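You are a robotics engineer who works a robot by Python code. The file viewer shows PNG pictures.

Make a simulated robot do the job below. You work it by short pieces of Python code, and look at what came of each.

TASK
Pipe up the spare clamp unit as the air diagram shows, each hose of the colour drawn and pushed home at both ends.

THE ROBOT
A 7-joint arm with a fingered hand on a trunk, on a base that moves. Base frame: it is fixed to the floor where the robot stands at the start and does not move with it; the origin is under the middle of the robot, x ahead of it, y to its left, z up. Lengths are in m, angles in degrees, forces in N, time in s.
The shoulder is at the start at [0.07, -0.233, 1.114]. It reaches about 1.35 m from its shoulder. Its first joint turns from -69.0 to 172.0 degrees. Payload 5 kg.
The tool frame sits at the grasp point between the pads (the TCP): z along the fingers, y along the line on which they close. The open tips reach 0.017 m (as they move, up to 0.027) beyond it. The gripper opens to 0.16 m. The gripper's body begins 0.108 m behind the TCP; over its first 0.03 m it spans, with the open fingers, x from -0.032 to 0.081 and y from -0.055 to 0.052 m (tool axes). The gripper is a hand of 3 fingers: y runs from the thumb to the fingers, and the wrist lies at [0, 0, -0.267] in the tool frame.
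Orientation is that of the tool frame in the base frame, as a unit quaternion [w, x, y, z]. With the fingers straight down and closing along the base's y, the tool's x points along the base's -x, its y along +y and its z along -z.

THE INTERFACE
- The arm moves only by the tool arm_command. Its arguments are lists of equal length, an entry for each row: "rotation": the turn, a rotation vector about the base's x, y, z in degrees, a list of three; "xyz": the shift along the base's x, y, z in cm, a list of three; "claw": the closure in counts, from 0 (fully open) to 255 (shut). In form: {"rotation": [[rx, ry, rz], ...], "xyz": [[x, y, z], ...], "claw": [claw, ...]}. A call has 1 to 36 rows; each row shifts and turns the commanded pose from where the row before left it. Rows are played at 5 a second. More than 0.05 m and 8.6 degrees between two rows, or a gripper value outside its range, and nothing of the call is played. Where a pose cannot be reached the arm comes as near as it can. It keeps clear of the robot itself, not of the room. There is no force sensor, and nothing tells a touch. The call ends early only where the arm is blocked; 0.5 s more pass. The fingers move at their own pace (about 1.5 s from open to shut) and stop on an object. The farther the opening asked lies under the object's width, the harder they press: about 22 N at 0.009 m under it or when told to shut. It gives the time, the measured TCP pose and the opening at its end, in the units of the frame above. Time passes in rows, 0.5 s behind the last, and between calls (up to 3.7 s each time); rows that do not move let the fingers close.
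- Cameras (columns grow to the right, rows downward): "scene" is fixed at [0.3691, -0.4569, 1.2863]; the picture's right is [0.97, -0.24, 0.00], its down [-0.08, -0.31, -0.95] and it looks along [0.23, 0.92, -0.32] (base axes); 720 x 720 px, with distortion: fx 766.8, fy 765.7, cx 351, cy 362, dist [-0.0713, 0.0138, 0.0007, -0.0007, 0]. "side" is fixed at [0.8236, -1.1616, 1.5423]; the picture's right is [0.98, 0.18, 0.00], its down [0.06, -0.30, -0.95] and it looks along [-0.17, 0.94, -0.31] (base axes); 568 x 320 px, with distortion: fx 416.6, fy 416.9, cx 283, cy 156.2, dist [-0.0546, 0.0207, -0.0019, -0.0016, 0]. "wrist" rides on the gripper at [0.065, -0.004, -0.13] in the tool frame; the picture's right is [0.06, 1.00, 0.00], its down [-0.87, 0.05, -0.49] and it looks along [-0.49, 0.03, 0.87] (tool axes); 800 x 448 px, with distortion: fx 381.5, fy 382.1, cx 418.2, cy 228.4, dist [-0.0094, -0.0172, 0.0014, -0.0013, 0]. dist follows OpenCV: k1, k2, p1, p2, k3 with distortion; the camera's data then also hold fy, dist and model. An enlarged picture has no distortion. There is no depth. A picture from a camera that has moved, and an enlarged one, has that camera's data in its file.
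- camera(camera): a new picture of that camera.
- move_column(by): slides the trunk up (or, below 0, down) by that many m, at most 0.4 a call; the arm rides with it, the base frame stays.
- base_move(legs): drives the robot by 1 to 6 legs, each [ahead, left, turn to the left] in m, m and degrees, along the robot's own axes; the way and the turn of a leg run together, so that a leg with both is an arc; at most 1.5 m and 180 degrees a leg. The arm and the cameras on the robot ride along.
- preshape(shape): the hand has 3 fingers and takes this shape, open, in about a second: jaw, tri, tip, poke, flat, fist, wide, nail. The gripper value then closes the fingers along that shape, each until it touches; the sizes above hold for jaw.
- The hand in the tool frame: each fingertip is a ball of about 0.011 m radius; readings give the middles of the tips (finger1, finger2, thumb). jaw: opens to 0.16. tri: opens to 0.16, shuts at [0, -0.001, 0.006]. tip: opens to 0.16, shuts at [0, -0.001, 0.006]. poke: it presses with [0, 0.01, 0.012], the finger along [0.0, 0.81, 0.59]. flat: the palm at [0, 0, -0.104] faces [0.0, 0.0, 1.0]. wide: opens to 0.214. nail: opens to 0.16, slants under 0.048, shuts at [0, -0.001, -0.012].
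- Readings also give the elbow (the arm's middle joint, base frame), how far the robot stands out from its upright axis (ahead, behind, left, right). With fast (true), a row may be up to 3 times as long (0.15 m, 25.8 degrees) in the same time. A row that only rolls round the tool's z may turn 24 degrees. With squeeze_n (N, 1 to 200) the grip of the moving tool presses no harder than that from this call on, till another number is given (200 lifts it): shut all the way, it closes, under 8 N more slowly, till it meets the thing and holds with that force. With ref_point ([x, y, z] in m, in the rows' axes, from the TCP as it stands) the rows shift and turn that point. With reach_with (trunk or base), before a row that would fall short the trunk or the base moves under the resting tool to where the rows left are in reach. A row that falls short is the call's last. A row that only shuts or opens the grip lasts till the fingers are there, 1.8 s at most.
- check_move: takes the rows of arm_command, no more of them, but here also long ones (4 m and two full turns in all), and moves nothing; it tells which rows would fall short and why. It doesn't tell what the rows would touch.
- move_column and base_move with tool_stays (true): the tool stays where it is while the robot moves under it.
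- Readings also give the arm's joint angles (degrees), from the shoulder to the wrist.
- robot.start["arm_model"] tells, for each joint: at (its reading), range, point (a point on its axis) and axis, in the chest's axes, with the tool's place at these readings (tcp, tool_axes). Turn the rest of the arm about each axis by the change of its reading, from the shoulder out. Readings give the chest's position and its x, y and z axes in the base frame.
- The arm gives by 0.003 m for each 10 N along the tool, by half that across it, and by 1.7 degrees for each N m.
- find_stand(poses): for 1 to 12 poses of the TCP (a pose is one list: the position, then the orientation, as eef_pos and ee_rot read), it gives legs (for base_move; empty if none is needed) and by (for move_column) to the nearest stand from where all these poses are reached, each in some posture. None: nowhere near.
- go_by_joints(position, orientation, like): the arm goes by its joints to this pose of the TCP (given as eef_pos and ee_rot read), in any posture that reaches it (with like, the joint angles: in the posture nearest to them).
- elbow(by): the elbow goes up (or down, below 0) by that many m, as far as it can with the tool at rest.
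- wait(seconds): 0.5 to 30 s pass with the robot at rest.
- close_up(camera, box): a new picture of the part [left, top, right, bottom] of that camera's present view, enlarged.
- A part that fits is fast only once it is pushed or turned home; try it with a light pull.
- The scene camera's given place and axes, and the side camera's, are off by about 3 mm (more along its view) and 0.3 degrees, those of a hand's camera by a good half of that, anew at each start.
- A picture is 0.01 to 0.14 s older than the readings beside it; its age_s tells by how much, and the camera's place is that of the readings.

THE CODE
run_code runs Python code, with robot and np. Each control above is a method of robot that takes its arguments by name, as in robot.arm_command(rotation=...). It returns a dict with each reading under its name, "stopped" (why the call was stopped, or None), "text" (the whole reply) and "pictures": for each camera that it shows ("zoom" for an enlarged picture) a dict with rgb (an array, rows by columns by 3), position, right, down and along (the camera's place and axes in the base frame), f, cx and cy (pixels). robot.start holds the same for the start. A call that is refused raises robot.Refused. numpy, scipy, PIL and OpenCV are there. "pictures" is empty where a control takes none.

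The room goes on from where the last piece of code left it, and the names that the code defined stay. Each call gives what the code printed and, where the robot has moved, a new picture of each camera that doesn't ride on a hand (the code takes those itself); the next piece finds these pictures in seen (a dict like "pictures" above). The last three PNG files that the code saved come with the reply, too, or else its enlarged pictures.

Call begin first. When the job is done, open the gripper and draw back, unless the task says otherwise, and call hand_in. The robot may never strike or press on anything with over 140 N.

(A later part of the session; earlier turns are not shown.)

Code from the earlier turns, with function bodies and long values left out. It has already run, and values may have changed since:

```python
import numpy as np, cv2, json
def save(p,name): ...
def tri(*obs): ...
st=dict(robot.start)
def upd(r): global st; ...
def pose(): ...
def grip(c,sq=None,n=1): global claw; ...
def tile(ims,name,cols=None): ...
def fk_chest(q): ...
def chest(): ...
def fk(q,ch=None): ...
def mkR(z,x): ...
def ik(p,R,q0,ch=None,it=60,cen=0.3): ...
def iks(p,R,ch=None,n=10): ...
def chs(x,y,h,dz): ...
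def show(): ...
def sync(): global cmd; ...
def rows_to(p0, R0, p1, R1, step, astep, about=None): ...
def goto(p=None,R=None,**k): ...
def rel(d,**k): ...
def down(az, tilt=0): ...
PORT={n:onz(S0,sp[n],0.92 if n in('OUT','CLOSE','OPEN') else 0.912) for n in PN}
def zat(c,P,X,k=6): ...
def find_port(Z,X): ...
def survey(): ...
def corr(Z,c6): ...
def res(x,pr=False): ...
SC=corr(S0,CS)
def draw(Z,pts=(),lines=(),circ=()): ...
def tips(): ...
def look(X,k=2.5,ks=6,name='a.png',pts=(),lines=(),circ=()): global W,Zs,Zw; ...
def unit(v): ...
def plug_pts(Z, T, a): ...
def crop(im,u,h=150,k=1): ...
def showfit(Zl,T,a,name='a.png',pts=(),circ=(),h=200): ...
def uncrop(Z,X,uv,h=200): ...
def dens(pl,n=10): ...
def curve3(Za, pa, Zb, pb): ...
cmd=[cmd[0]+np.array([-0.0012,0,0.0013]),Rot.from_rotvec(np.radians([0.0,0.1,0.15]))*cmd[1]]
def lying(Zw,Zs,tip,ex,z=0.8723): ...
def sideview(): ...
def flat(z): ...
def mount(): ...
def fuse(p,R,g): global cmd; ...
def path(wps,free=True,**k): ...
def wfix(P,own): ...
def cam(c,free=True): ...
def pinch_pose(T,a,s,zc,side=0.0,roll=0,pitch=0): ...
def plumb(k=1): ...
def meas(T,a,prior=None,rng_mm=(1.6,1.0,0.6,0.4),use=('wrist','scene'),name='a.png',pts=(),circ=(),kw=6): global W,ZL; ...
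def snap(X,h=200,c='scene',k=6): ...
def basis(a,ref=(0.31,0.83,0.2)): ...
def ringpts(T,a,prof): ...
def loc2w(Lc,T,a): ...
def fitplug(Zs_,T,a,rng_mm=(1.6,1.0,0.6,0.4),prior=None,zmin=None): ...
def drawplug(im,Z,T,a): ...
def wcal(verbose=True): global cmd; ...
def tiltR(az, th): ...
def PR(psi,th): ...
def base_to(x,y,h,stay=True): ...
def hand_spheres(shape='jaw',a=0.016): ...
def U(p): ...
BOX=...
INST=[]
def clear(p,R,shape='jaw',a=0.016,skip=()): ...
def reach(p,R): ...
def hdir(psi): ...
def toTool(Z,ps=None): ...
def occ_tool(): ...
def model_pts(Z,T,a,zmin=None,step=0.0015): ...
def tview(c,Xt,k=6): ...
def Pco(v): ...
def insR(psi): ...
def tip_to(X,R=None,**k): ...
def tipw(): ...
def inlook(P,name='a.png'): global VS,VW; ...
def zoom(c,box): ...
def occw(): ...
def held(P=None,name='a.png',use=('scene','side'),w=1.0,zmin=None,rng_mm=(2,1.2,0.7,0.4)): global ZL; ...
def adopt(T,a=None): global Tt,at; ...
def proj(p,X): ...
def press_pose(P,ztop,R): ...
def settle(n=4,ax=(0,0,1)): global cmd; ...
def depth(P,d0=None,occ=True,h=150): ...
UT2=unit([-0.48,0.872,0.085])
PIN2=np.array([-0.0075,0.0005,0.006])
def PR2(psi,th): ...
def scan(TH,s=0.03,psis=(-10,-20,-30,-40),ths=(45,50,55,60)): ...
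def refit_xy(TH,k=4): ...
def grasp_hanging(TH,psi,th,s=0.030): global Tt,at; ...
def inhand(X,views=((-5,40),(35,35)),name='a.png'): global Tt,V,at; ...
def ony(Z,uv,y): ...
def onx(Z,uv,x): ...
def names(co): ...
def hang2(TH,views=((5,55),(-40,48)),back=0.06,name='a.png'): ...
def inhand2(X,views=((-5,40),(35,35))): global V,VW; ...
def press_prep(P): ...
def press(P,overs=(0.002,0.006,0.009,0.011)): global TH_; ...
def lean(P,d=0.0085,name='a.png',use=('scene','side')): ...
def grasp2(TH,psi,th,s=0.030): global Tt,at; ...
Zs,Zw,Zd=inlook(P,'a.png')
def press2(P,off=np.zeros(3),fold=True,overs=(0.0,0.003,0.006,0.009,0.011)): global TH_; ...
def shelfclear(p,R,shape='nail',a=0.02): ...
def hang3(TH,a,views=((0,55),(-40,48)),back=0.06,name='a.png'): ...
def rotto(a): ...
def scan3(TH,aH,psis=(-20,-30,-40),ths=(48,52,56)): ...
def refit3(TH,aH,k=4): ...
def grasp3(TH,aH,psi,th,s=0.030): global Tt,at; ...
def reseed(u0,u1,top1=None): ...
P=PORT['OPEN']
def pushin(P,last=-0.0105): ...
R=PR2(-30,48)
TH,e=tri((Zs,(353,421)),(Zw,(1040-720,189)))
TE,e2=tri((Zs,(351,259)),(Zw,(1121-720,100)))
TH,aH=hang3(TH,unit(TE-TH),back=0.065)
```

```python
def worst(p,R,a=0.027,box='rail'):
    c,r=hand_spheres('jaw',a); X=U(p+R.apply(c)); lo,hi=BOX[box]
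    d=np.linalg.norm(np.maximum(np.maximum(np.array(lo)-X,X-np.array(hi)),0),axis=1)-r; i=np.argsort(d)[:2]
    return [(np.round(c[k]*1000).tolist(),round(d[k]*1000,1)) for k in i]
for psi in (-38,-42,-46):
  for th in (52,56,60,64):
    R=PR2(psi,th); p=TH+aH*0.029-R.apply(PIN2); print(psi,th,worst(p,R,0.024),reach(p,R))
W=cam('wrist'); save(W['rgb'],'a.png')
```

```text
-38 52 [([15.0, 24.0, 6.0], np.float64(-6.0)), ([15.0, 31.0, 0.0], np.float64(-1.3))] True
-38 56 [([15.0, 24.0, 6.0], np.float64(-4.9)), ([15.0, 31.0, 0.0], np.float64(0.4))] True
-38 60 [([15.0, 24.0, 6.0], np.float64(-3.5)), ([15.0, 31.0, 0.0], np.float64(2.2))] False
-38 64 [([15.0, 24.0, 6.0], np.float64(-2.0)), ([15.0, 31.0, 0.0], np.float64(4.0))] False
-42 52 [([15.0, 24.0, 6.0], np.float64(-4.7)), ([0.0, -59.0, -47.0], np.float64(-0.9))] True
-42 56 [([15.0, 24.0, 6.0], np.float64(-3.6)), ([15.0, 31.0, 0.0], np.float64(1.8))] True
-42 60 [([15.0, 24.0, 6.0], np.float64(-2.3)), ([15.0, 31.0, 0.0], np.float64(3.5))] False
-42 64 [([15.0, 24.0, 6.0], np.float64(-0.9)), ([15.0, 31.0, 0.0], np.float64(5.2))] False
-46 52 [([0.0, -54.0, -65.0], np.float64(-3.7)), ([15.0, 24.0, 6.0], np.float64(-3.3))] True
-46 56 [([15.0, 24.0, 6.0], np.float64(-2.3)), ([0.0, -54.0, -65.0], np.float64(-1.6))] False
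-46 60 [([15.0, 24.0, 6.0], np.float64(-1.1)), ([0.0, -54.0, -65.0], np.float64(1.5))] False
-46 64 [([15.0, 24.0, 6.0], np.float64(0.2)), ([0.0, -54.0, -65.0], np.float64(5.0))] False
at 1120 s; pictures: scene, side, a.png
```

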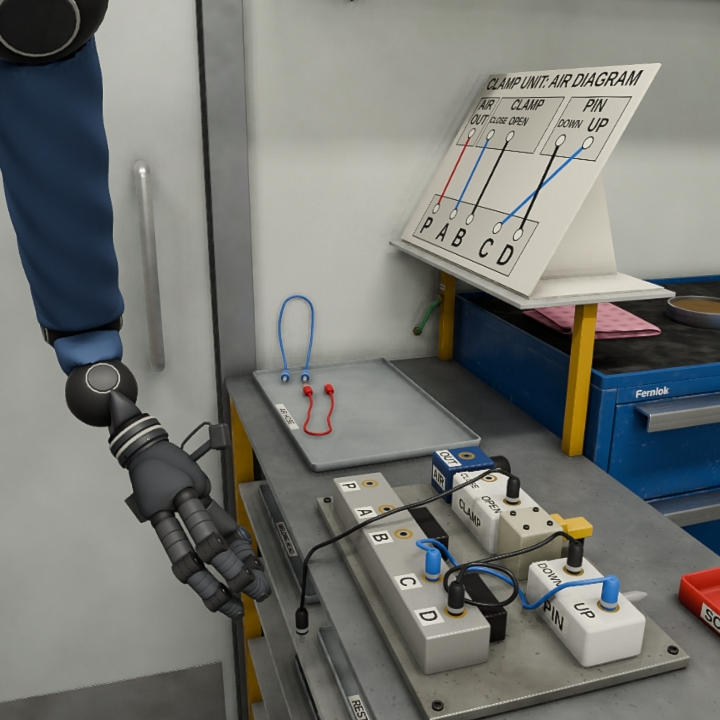

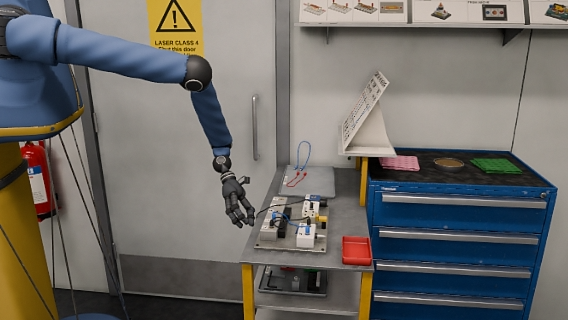

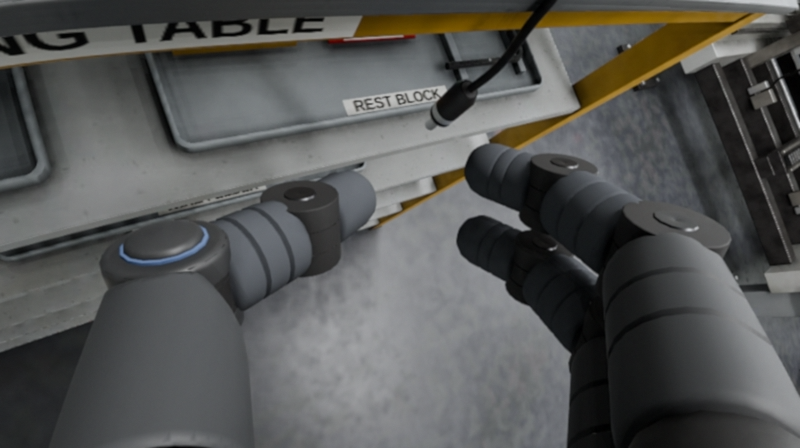

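```python
for psi,th in ((-40,52),(-42,54),(-44,54),(-42,56)):
    R=PR2(psi,th)
    for o in (0.005,0.007):
        p=TH+aH*0.0295-R.apply(PIN2)+R.apply(UT2)*o+hdir(psi)*0.001
        print(psi,th,o,worst(p,R,0.027),worst(p,R,0.014)[0],worst(p,R,0.003)[0],reach(p,R))
```

```text
-40 52 0.005 [([15.0, 27.0, 6.0], np.float64(-1.7)), ([0.0, -61.0, -47.0], np.float64(1.9))] ([15.0, 14.0, 6.0], np.float64(-4.4)) ([15.0, 10.0, 0.0], np.float64(-5.7)) True
-40 52 0.007 [([15.0, 27.0, 6.0], np.float64(-0.3)), ([0.0, -61.0, -47.0], np.float64(2.7))] ([15.0, 14.0, 6.0], np.float64(-3.6)) ([15.0, 10.0, 0.0], np.float64(-4.5)) True
-42 54 0.005 [([15.0, 27.0, 6.0], np.float64(-0.1)), ([0.0, -61.0, -47.0], np.float64(2.0))] ([15.0, 14.0, 6.0], np.float64(-4.1)) ([15.0, 10.0, 0.0], np.float64(-5.0)) True
-42 54 0.007 [([15.0, 27.0, 6.0], np.float64(1.3)), ([0.0, -61.0, -47.0], np.float64(2.7))] ([15.0, 14.0, 6.0], np.float64(-3.0)) ([15.0, 10.0, 0.0], np.float64(-3.8)) True
-44 54 0.005 [([15.0, 27.0, 6.0], np.float64(0.8)), ([0.0, -61.0, -47.0], np.float64(0.9))] ([15.0, 14.0, 6.0], np.float64(-3.7)) ([15.0, 10.0, 0.0], np.float64(-4.8)) True
-44 54 0.007 [([0.0, -61.0, -47.0], np.float64(1.4)), ([15.0, 27.0, 6.0], np.float64(2.2))] ([15.0, 14.0, 6.0], np.float64(-2.6)) ([15.0, 10.0, 0.0], np.float64(-3.4)) True
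-42 56 0.005 [([15.0, 27.0, 6.0], np.float64(0.6)), ([0.0, -61.0, -47.0], np.float64(3.7))] ([15.0, 14.0, 6.0], np.float64(-4.1)) ([15.0, 10.0, 0.0], np.float64(-4.6)) True
-42 56 0.007 [([15.0, 27.0, 6.0], np.float64(2.0)), ([0.0, -61.0, -47.0], np.float64(4.4))] ([15.0, 14.0, 6.0], np.float64(-2.9)) ([15.0, 10.0, 0.0], np.float64(-3.3)) True
at 1120 s; pictures: scene, side
```

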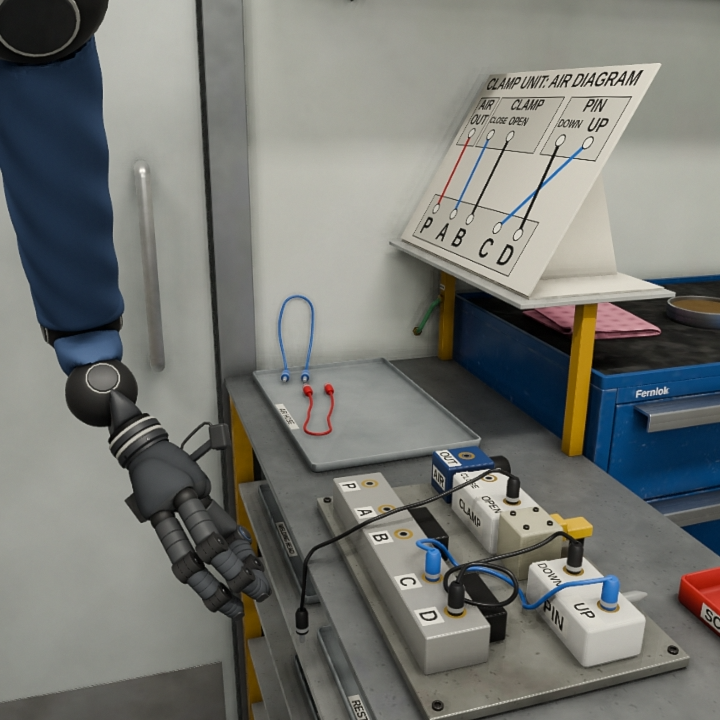

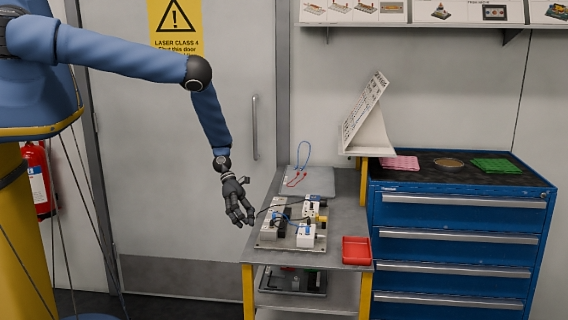

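```python
psi,th=-42,54
R=PR2(psi,th); h=hdir(psi); ims=[]
pp=lambda T,a:T+a*0.030-R.apply(PIN2)+R.apply(UT2)*0.007+h*0.001
goto(pp(TH,aH)-0.04*h+[-0.005,0,0],R,step=0.01,astep=3); settle(2)
TH,aH,im=refit3(TH,aH); ims.append(im)
goto(pp(TH,aH),step=0.004,free=False); upd(robot.wait(seconds=1))
print('pose err',np.round((pose()[0]-cmd[0])*1000,1))
TH2,aH2,im=refit3(TH,aH); ims.append(im)
print('plug in tool',np.round(cmd[1].inv().apply(TH2+aH2*0.03-cmd[0])*1000,1))
grip(218,sq=4); upd(robot.wait(seconds=0.5)); print(st['fingertips'])
TH3,aH3,im=refit3(TH2,aH2); ims.append(im)
print('plug in tool',np.round(cmd[1].inv().apply(TH3+aH3*0.03-cmd[0])*1000,1))
tile(ims,'a.png')
```

```text
at [0.4401 0.1978 0.8082] err mm [ 1.8 -0.7 -0.8] deg [0.7 0.6 0.3] q [  78  -10 -146   69  -85  -16  -52] w 0.0337
settle [ 1.2 -0.8 -0.3] sd [0.5 1.2 1.4]
refit [-0.2  0.5 -0.1] [-0.01  0.01  1.  ]
at [0.4726 0.1724 0.8085] err mm [-0.3  0.1 -0.4] deg [-0.6 -0.6 -0.7] q [  79   -8 -147   67  -83  -17  -55] w 0.0337
pose err [-0.7  0.5 -0.4]
refit [ 0.7  0.1 -0. ] [ 0. -0.  1.]
plug in tool [-3.8 -6.5  5.1]
[[0.0151, 0.0218, 0.0072], [-0.0147, 0.023, 0.0053], [0.0008, -0.0239, 0.0054]]
refit [ 0.3 -4.2 -0.1] [ 0.   -0.15  0.99]
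plug in tool [-3.6 -3.3  7.8]
at 1127 s; pictures: scene, side, a.png
```

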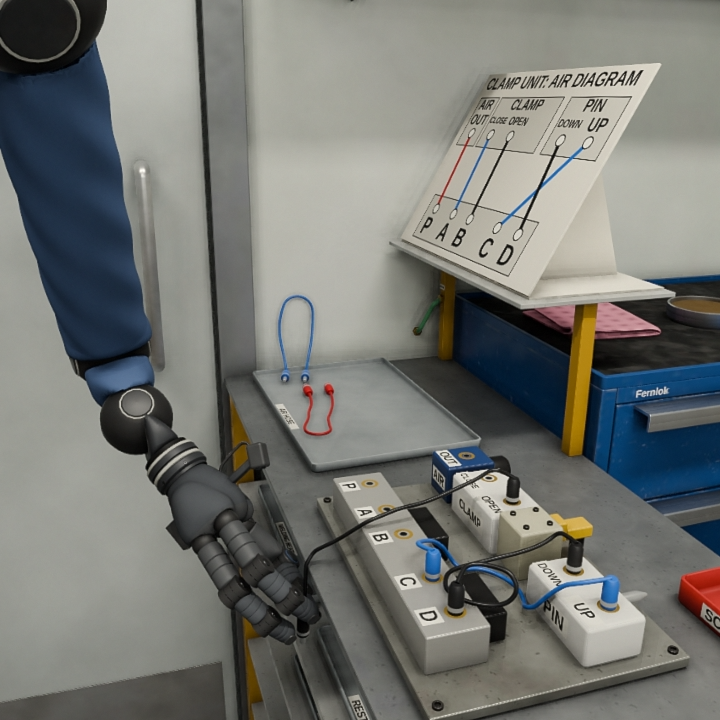

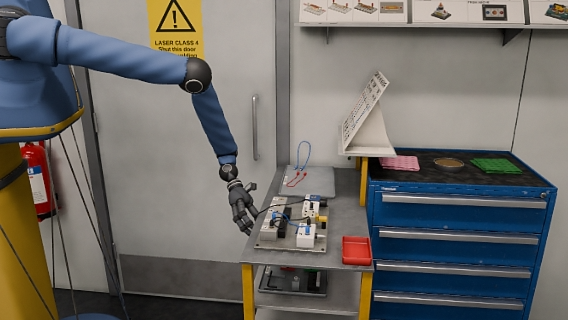

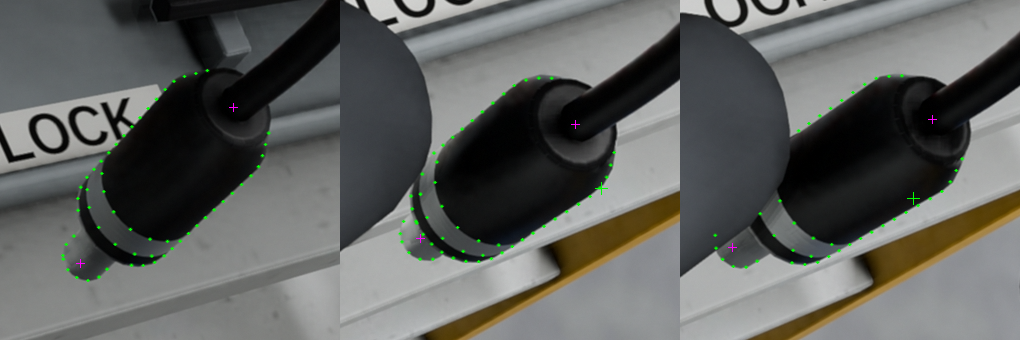

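```python
rel(h*0.0015,step=0.002,free=False)
grip(255,sq=5); print(st['fingertips'])
p0=cmd[0].copy()
goto(p0+[-0.006,0.001,0.0],step=0.003,free=False)
grip(255,sq=14,n=4); print(st['fingertips'])
wp=[p0+d for d in np.array([[-0.014,0.002,0.003],[-0.027,0.003,0.016],[-0.034,0.003,0.05],[-0.032,0.003,0.10]])]
print([list(clear(p,R,a=0.002).items())[0] for p in wp])
path([(p,None) for p in wp[:2]],step=0.005); print(st['fingertips'])
at=unit(np.array([0.5,0.46,-0.73])); Tt=np.array([-0.0082,0.002,0.0065])-at*0.0272
look(cmd[0],2.5,4)
```

```text
at [0.4737 0.1715 0.8093] err mm [0.1 0.5 0.5] deg [-0.5 -0.5 -0.5] q [  79   -8 -147   67  -83  -17  -55] w 0.0238
[[0.0151, 0.0067, 0.0072], [-0.0148, 0.0117, 0.0057], [0.0003, -0.0166, 0.005]]
at [0.467  0.1728 0.8085] err mm [-0.6  0.8 -0.3] deg [-0.4 -0.5 -0.5] q [  79   -8 -147   68  -84  -17  -54] w 0.002
[[0.0149, 0.0058, 0.0058], [-0.0147, 0.009, 0.0058], [0.0008, -0.0139, 0.0034]]
[('rail', np.float64(4.9)), ('rail', np.float64(16.4)), ('top', np.float64(16.8)), ('top', np.float64(44.3))]
at [0.4482 0.1757 0.8245] err mm [ 1.6  1.7 -0.3] deg [ 0.3  0.2 -0.2] q [  80   -8 -146   73  -84  -16  -51] w 0.0025
[[0.0149, 0.0058, 0.0058], [-0.0147, 0.0099, 0.0062], [0.0008, -0.0139, 0.0034]]
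at 1134 s; pictures: scene, side, a.png
```

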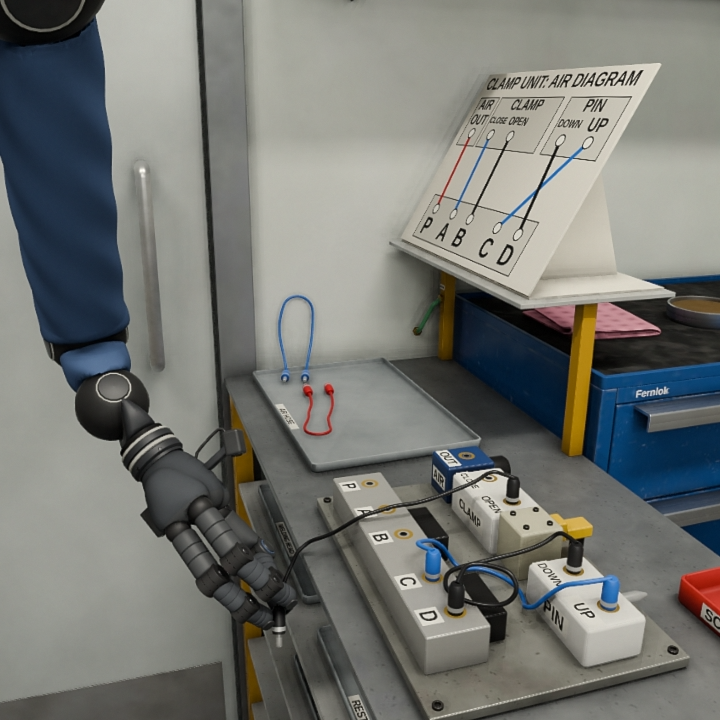

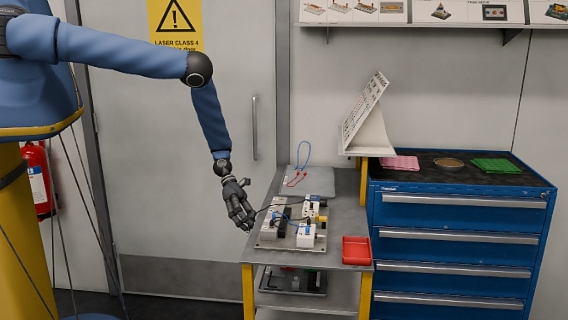

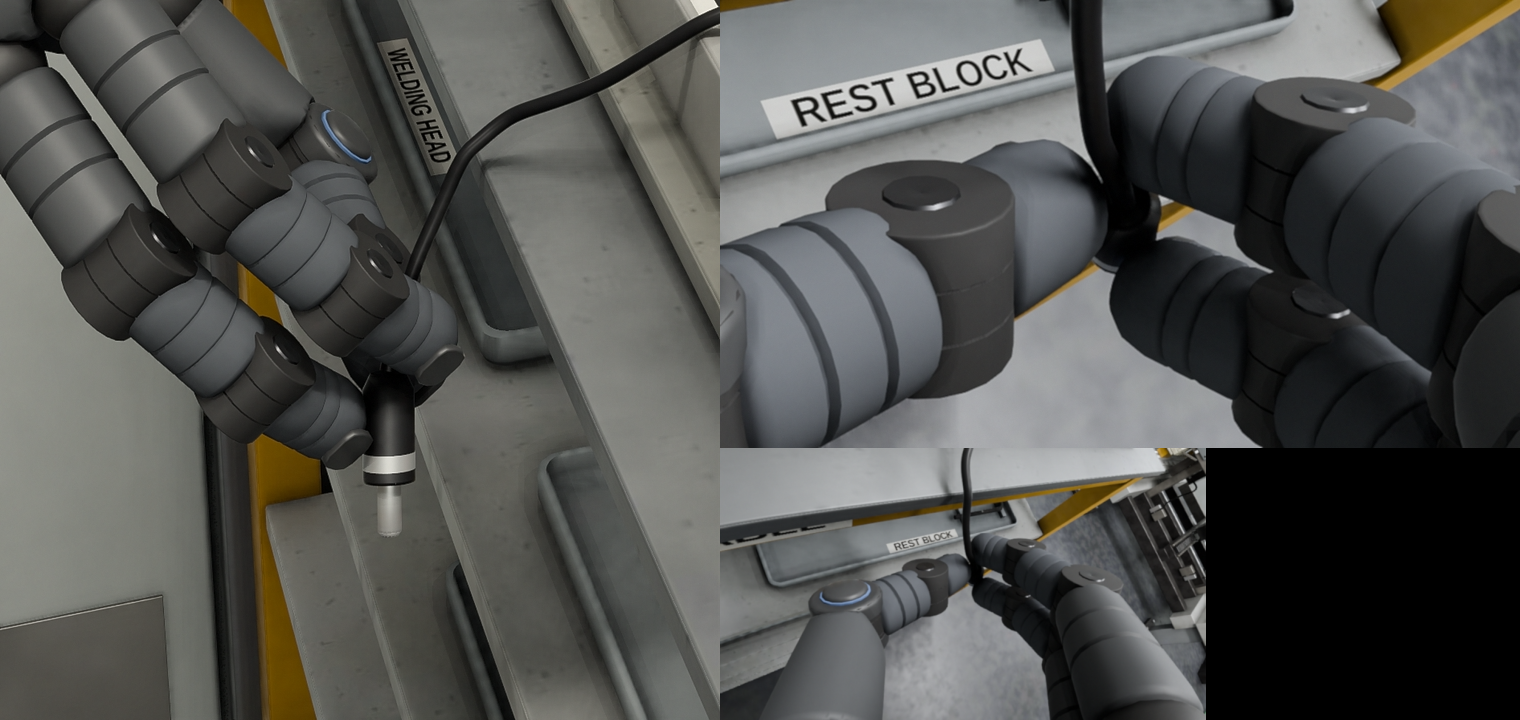

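```python
for d_ in ([-0.02,0.002,0.0],[-0.014,0.002,-0.01],[-0.012,0.002,-0.019]):
    print(d_,worst(p0+d_,R,0.005)[0],worst(p0+d_,R,0.02)[0],worst(p0+d_,R,0.005,'top')[0])
path([(p0+[-0.02,0.002,0.0],None),(p0+[-0.014,0.002,-0.01],None)],step=0.003,free=False)
Zq=zat('scene',SC,np.array([0.57,0.16,0.88]),2.6); im1=Zq['rgb']
goto(p0+[-0.012,0.002,-0.017],step=0.002,free=False); print(st['fingertips'])
Zq=zat('scene',SC,np.array([0.57,0.16,0.88]),2.6); tile([im1,Zq['rgb']],'a.png')
```

```text
[-0.02, 0.002, 0.0] ([15.0, 5.0, 6.0], np.float64(12.3)) ([15.0, 20.0, 6.0], np.float64(17.6)) ([15.0, 19.0, -6.0], np.float64(22.2))
[-0.014, 0.002, -0.01] ([15.0, 12.0, 0.0], np.float64(13.0)) ([15.0, 20.0, 6.0], np.float64(14.4)) ([15.0, 26.0, -12.0], np.float64(23.6))
[-0.012, 0.002, -0.019] ([15.0, 12.0, 0.0], np.float64(16.8)) ([15.0, 20.0, 6.0], np.float64(18.2)) ([15.0, 33.0, -23.0], np.float64(28.3))
at [0.4582 0.1745 0.799 ] err mm [-1.4  1.5  0.2] deg [-0.5 -0.3 -0.2] q [  77   -8 -146   67  -84  -18  -54] w 0.0022
at [0.4612 0.1742 0.7946] err mm [-0.4  1.2  2.8] deg [-0.4 -0.4 -0.2] q [  77   -8 -147   66  -83  -18  -54] w 0.0032
[[0.0145, 0.0071, 0.0062], [-0.0151, 0.0085, 0.0057], [0.0008, -0.0139, 0.0034]]
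at 1138 s; pictures: scene, side, a.png
```

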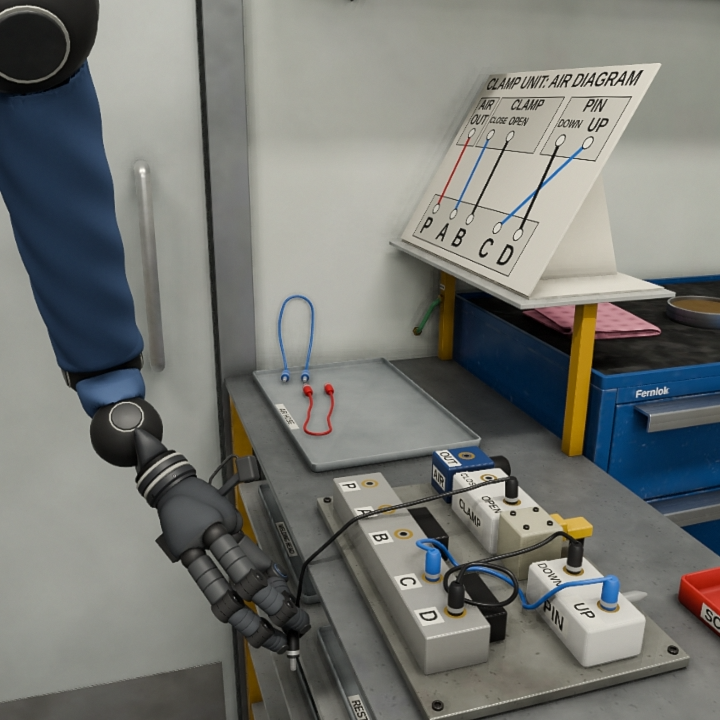

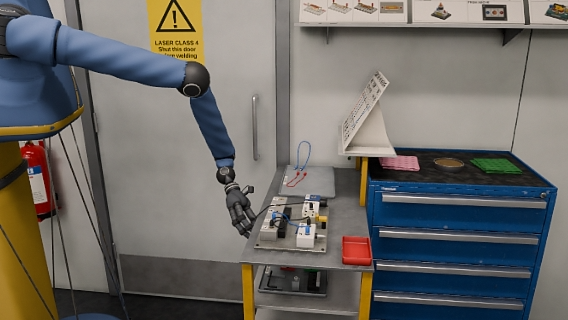

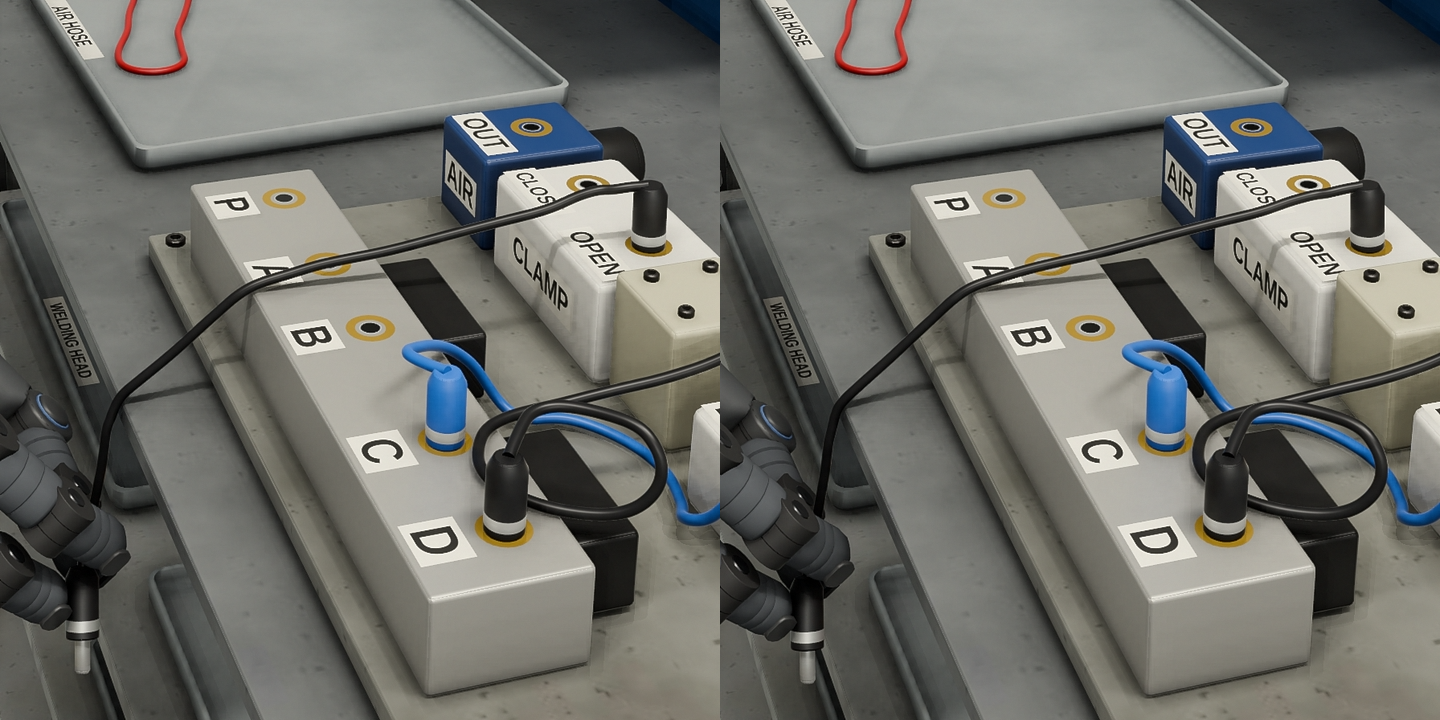

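```python
goto(p0+[-0.010,0.002,-0.012],step=0.003,free=False)
grip(240); grip(225); grip(203)
rel(-0.045*h+[-0.01,0,0.005],step=0.008); upd(robot.wait(seconds=2)); settle(2)
d,im=depth(PORT['OPEN'])
look(np.array([0.475,0.173,0.79]),2.5,5,pts=[TH])
```

```text
at [0.4626 0.174  0.7972] err mm [-1.   1.   0.4] deg [-0.4 -0.2 -0.1] q [  77   -8 -147   66  -83  -18  -55] w 0.0032
at [0.4203 0.2045 0.802 ] err mm [0.2 1.4 0.2] deg [ 0.8  0.4 -0.1] q [  78  -11 -146   69  -84  -15  -50] w 0.0312
settle [ 0.6 -0.9 -0.2] sd [0.5 1.1 0.6]
depth 13.6 (score 13.5)
at 1146 s; pictures: scene, side, a.png
```

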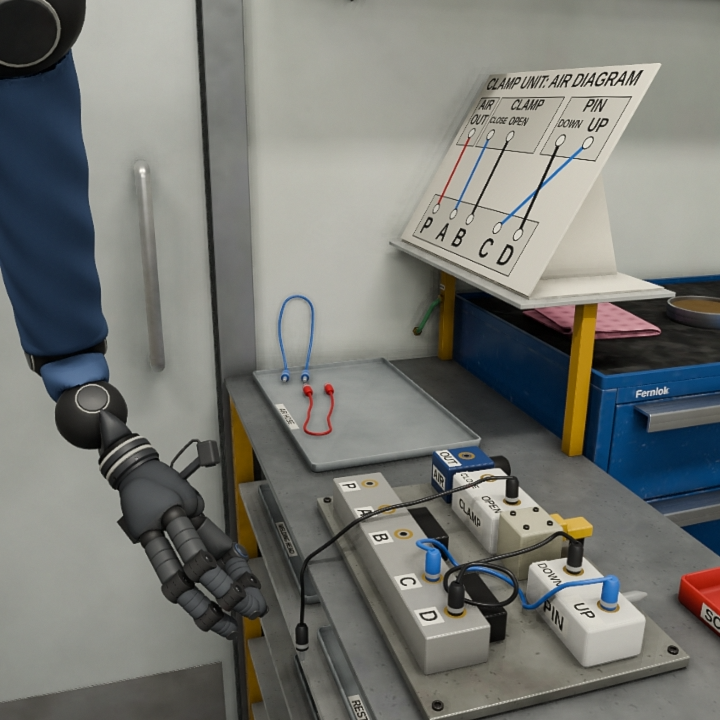

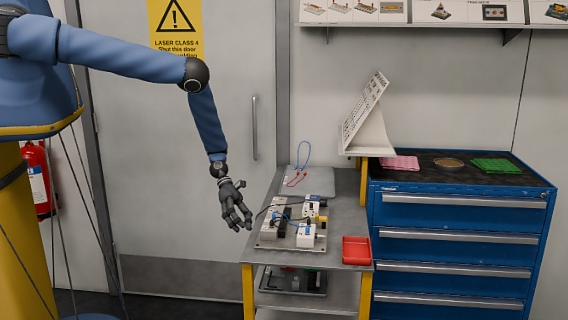

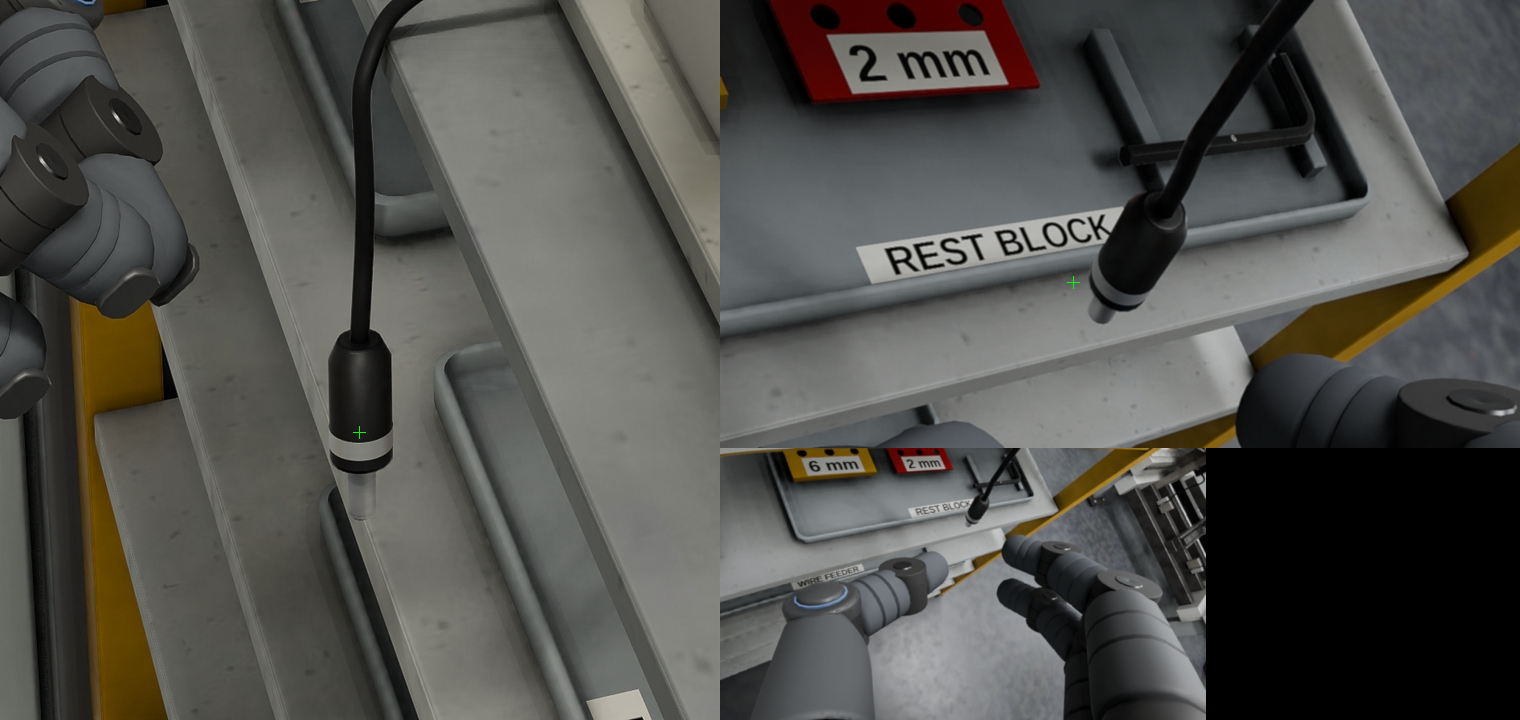

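```python
TH,e=tri((Zs,(362,514)),(Zw,(1101-720,314))); TE,e2=tri((Zs,(360,339)),(Zw,(1161-720,207))); print(TH,TE,e,e2)
TH,aH=hang3(TH,unit(TE-TH),back=0.065)
scan(TH+aH*0.03-[0,0,0.03],psis=(-30,-36,-42),ths=(44,47,50,53))
```

```text
[0.4724 0.1622 0.7596] [0.4741 0.1683 0.7975] [0.0006 0.0006] [0.0003 0.0003]
settle [-1.1  0.8 -0.1] sd [1.1 0.1 1.2]
settle [ 0.8 -0.5  0.1] sd [0.5 0.1 0.3]
hang [0.4728 0.1616 0.7566] [0.0266 0.1414 0.9896] moved [ 0.3 -0.6 -2.9]
-30 ['44:rail -2 ok', '47:rail -1 ok', '50:rail -0 ok', '53:rail 0 ok']
-36 ['44:rail 1 ok', '47:rail 1 ok', '50:rail 2 ok', '53:rail 2 ok']
-42 ['44:rail 1 ok', '47:rail 3 ok', '50:rail 4 ok', '53:rail 5 ok']
at 1154 s; pictures: scene, side, a.png
```

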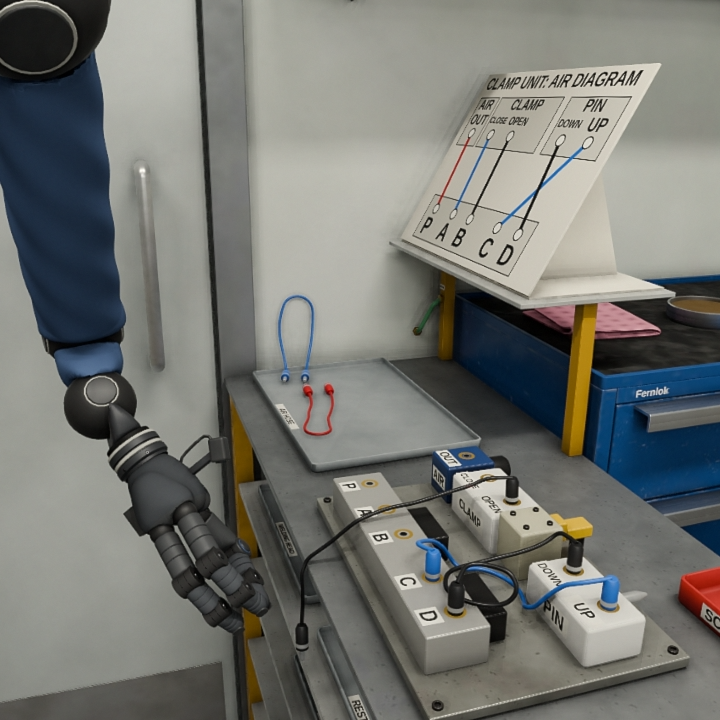

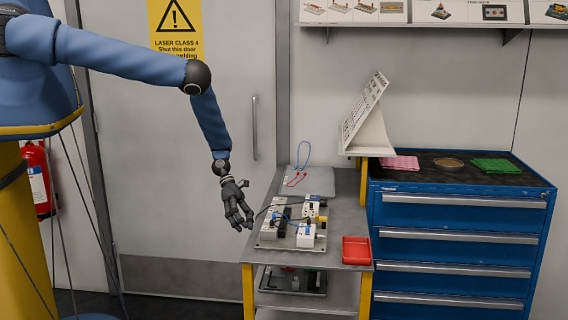

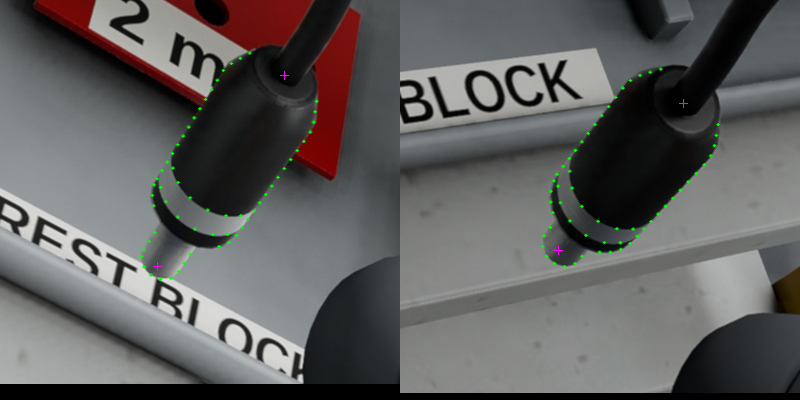

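```python
wp=grasp3(TH+[0,0,0.0007],aH,-41,51)
```

```text
at [0.4398 0.1972 0.7946] err mm [-1.3  1.4 -0.9] deg [ 0.3  0.1 -0.1] q [  77   -8 -143   68  -84  -19  -55] w 0.0312
settle [-0.4 -0.4 -0. ] sd [0.2 0.6 0.8]
refit [-0.5  0.3 -0.1] [-0.01  0.2   0.98]
at [0.4743 0.1687 0.7951] err mm [-0.8 -0.4 -0.3] deg [-0.   0.   0.1] q [  78   -5 -144   67  -82  -20  -58] w 0.0312
pose err [-0.9 -0.5 -0.3]
refit [ 0.1 -0.3  0. ] [0.02 0.17 0.99]
at [0.4768 0.1695 0.7949] err mm [ 0.9 -0.1 -0.5] deg [-0.1  0.1  0.1] q [  78   -5 -144   67  -81  -20  -58] w 0.0312
[[0.0151, 0.0081, 0.0058], [-0.0148, 0.0125, 0.0064], [0.0005, -0.0141, 0.0048]]
[[0.015, 0.0046, 0.0031], [-0.0146, 0.0144, 0.0078], [0.0002, -0.0109, 0.0038]]
[('rail', np.float64(10.6)), ('rail', np.float64(15.0)), ('top', np.float64(15.8)), ('top', np.float64(36.0))]
at [0.4493 0.1743 0.812 ] err mm [0.4 1.7 0.6] deg [0.1 0.1 0. ] q [  79   -5 -142   72  -84  -20  -54] w 0.0019
[[0.015, 0.0046, 0.0031], [-0.0146, 0.0144, 0.0078], [0.0002, -0.0109, 0.0038]]
at 1166 s; pictures: scene, side, a.png
```

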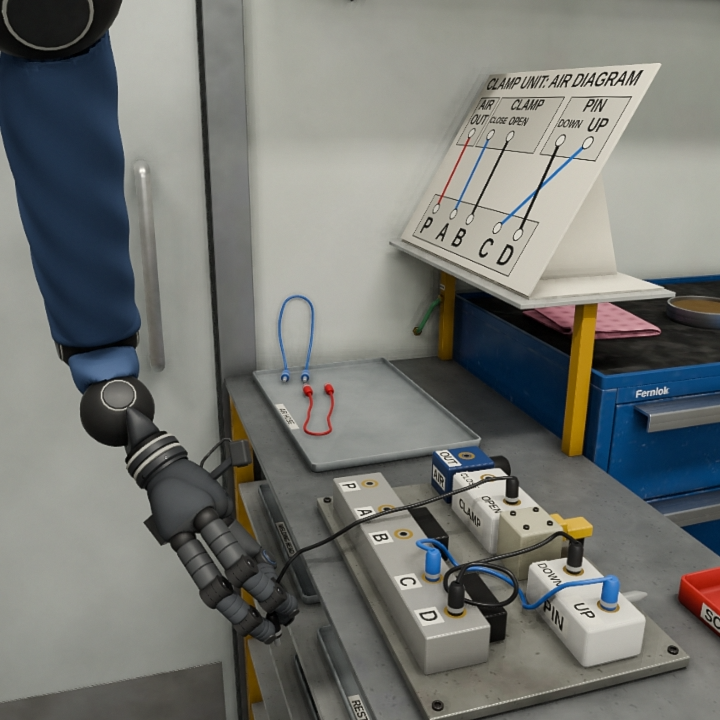

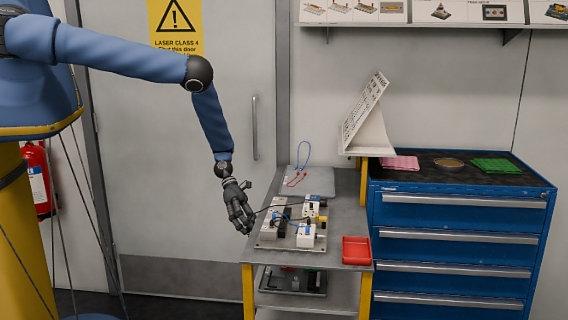

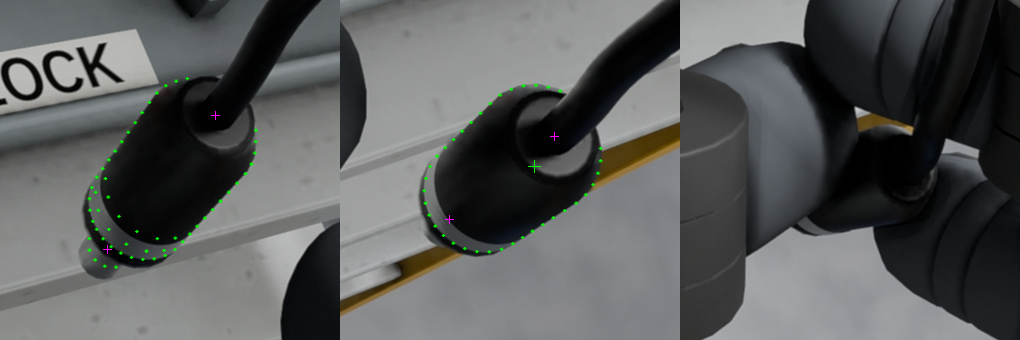

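```python
path([(wp[2]+[0.003,0,0],None),(wp[3]+[0.006,0,0],None)],step=0.008)
tip_to([0.49,0.16,0.95],step=0.01)
T,a=inhand2([0.52,0.14,1.0])
```

```text
at [0.4457 0.1733 0.893 ] err mm [-0.2  0.7 -2.4] deg [-0.  -0.1  0. ] q [  87   -6 -145   82  -84  -14  -50] w 0.0018
at [0.4894 0.1654 0.9837] err mm [ 1.2  0.  -1.6] deg [-0.  -0.1  0. ] q [  96   -4 -146   86  -82  -10  -53] w 0.0018
settle [-0.7 -0.9  0.1] sd [0.9 0.3 0.6]
settle [ 0.1 -0.1 -0.5] sd [1.  0.1 0.5]
shift [-0.   3.3 -0.3] turn 3.7 s 0.0256 tilt 41.3
at 1185 s; pictures: scene, side, b.png, a.png
```

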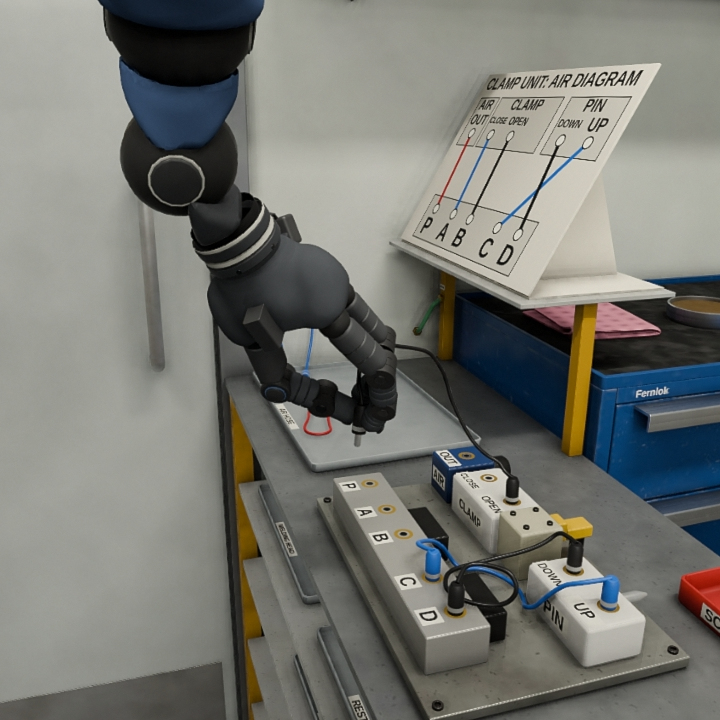

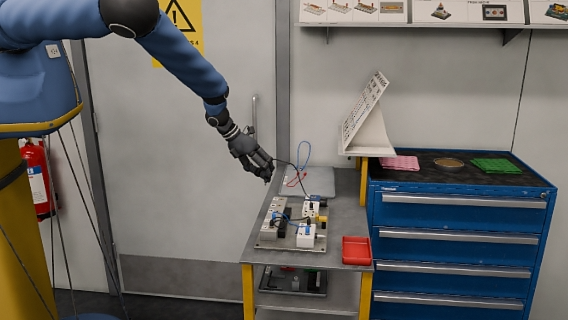

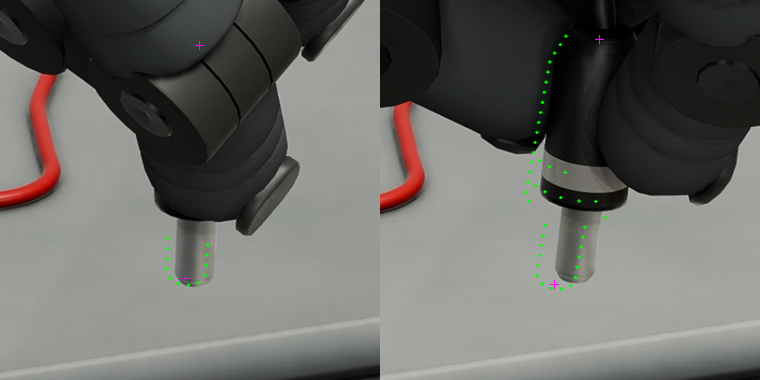

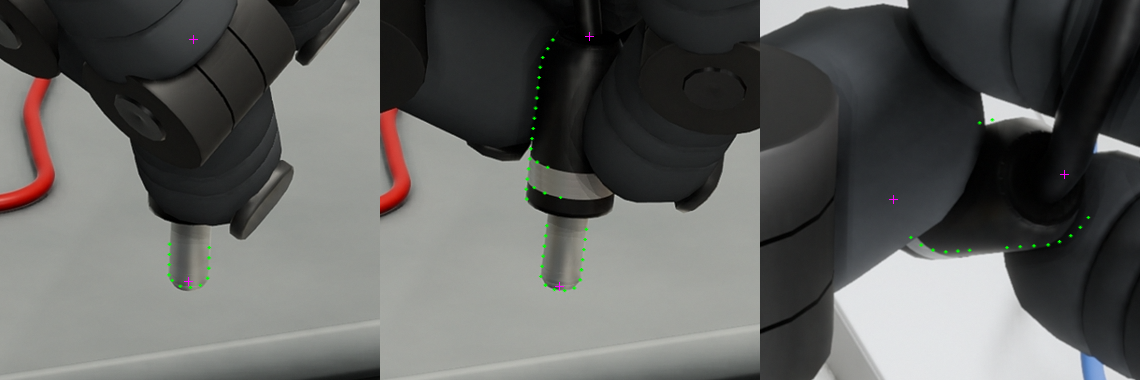

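```python
Tt,at=T,a
P=PORT['B']
for psi in (-10,0,10):
    R=insR(psi); p=P-[0,0,0.0075]-R.apply(Tt)
    print(psi, {k:float(v) for k,v in clear(p,R,a=0.002).items()},{k:float(v) for k,v in clear(p,R,a=0.02).items()}, reach(p,R), [np.round((p+R.apply(t)-P)*1000) for t in st['fingertips']])
R=insR(8)
tip_to(P+[-0.005,0,0.05],R,step=0.01,astep=3,verbose=False)
tip_to(P+[0,0,0.015],R,step=0.007,verbose=False)
look(np.array([0.60,0.14,0.95]),1.0,2.5)
```

```text
-10 {'manifold': 3.9, 'C': 34.6, 'plate': 43.4} {'manifold': 2.7, 'C': 21.9, 'plate': 42.2} True [array([14., 13., 33.]), array([ -1., -13.,  19.]), array([-2., 18., 19.])]
0 {'manifold': 3.9, 'C': 31.6, 'plate': 43.4} {'manifold': 2.7, 'C': 21.3, 'plate': 42.2} True [array([11., 15., 33.]), array([  2., -13.,  19.]), array([-5., 17., 19.])]
10 {'manifold': 3.9, 'C': 29.4, 'plate': 43.4} {'manifold': 2.7, 'C': 22.4, 'plate': 42.2} True [array([ 8., 17., 33.]), array([  4., -12.,  19.]), array([-7., 16., 19.])]
at 1192 s; pictures: scene, side, a.png
```

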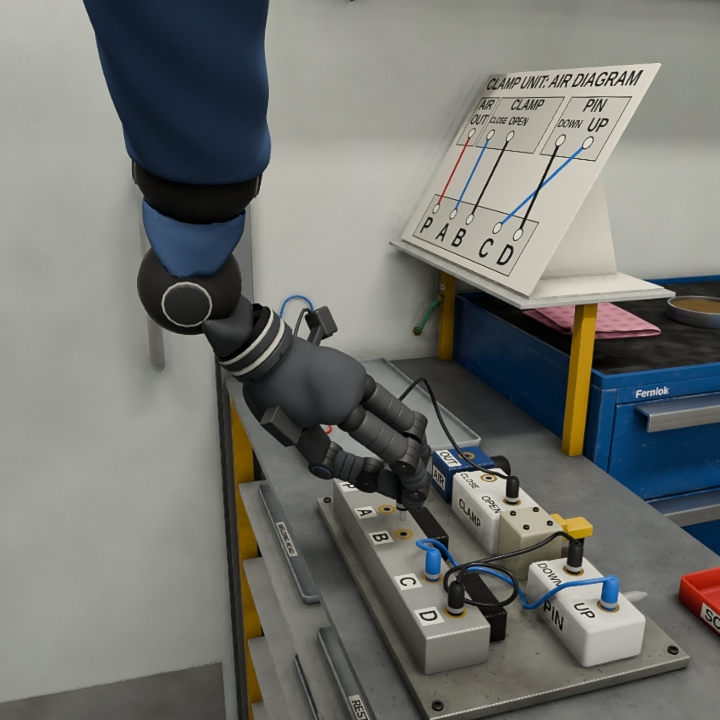

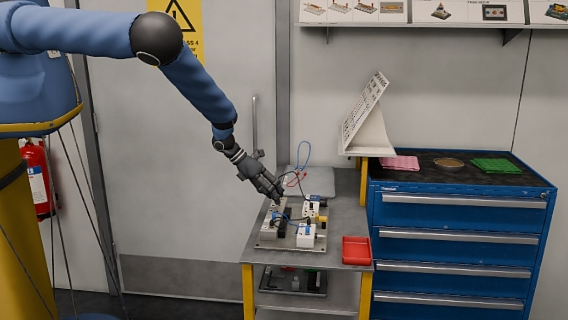

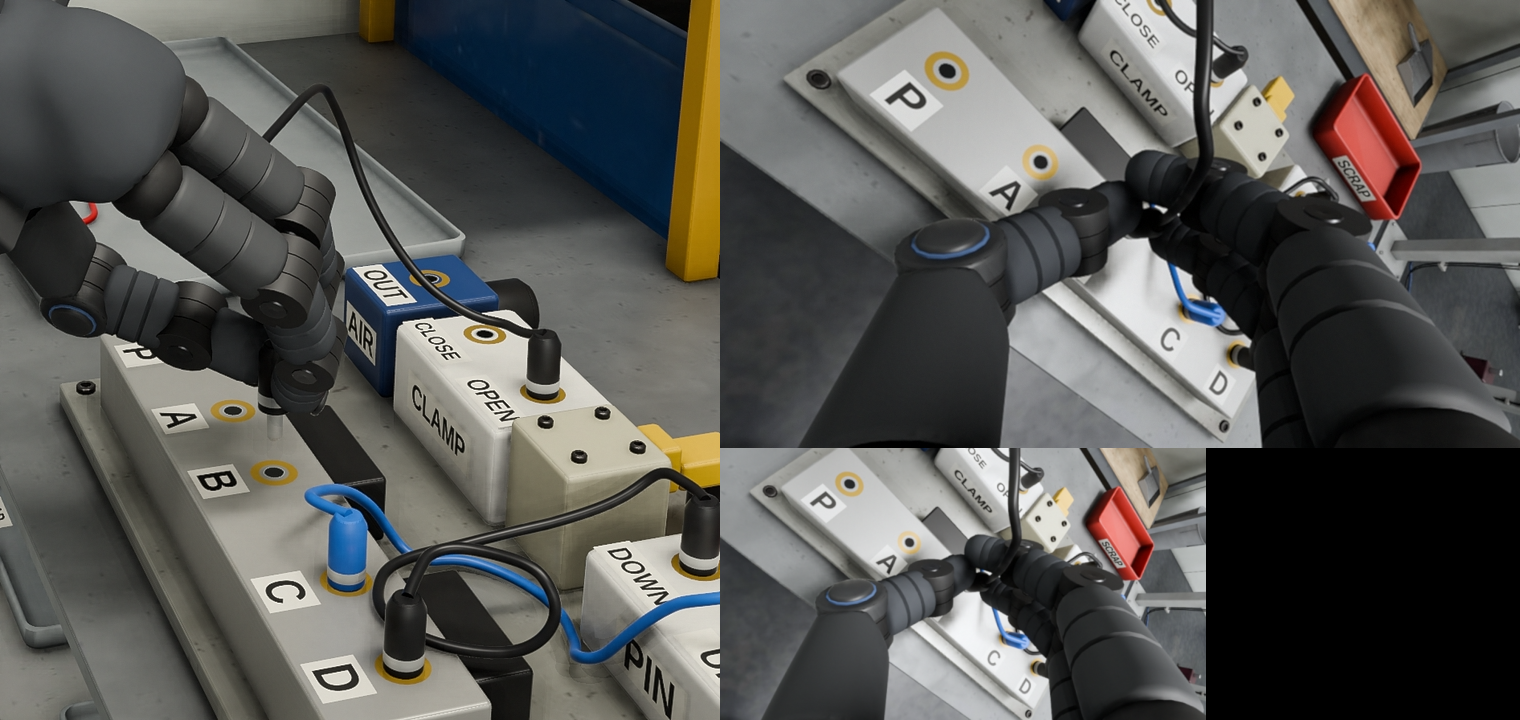

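```python
tip_to(P+[0,0,0.005],R,step=0.005); settle(2)
T,a=held(P,name='b.png',use=('scene','side','wrist'),w=2)
adopt(T)
tip_to(P+[0,0,0.002],R,step=0.003,free=False); settle(3)
T,a=held(P,name='a.png',use=('scene','side','wrist'),w=2)
```

```text
at [0.563  0.1376 0.9485] err mm [ 0.  -0.6 -0.6] deg [ 0.1  0.3 -0. ] q [  90   35 -127  102  -40  -47 -150] w 0.0017
settle [ 0.4  0.5 -0.5] sd [0.1 1.1 0.5]
tip-pred [-1.   0.3 -0.2] tip-port [-0.7  0.6  4. ] lean deg [0.1 0.2]
at [0.5645 0.1384 0.9478] err mm [0.5 0.5 1.4] deg [-0.  -0.1 -0.1] q [  89   35 -127  102  -40  -48 -150] w 0.0017
settle [-0.4  0.6 -0. ] sd [0.7 0.1 1.2]
tip-pred [ 0.7 -0.6 -0.4] tip-port [ 0.4 -0.   2.2] lean deg [-0.3  0.4]
at 1201 s; pictures: scene, side, b.png, a.png
```

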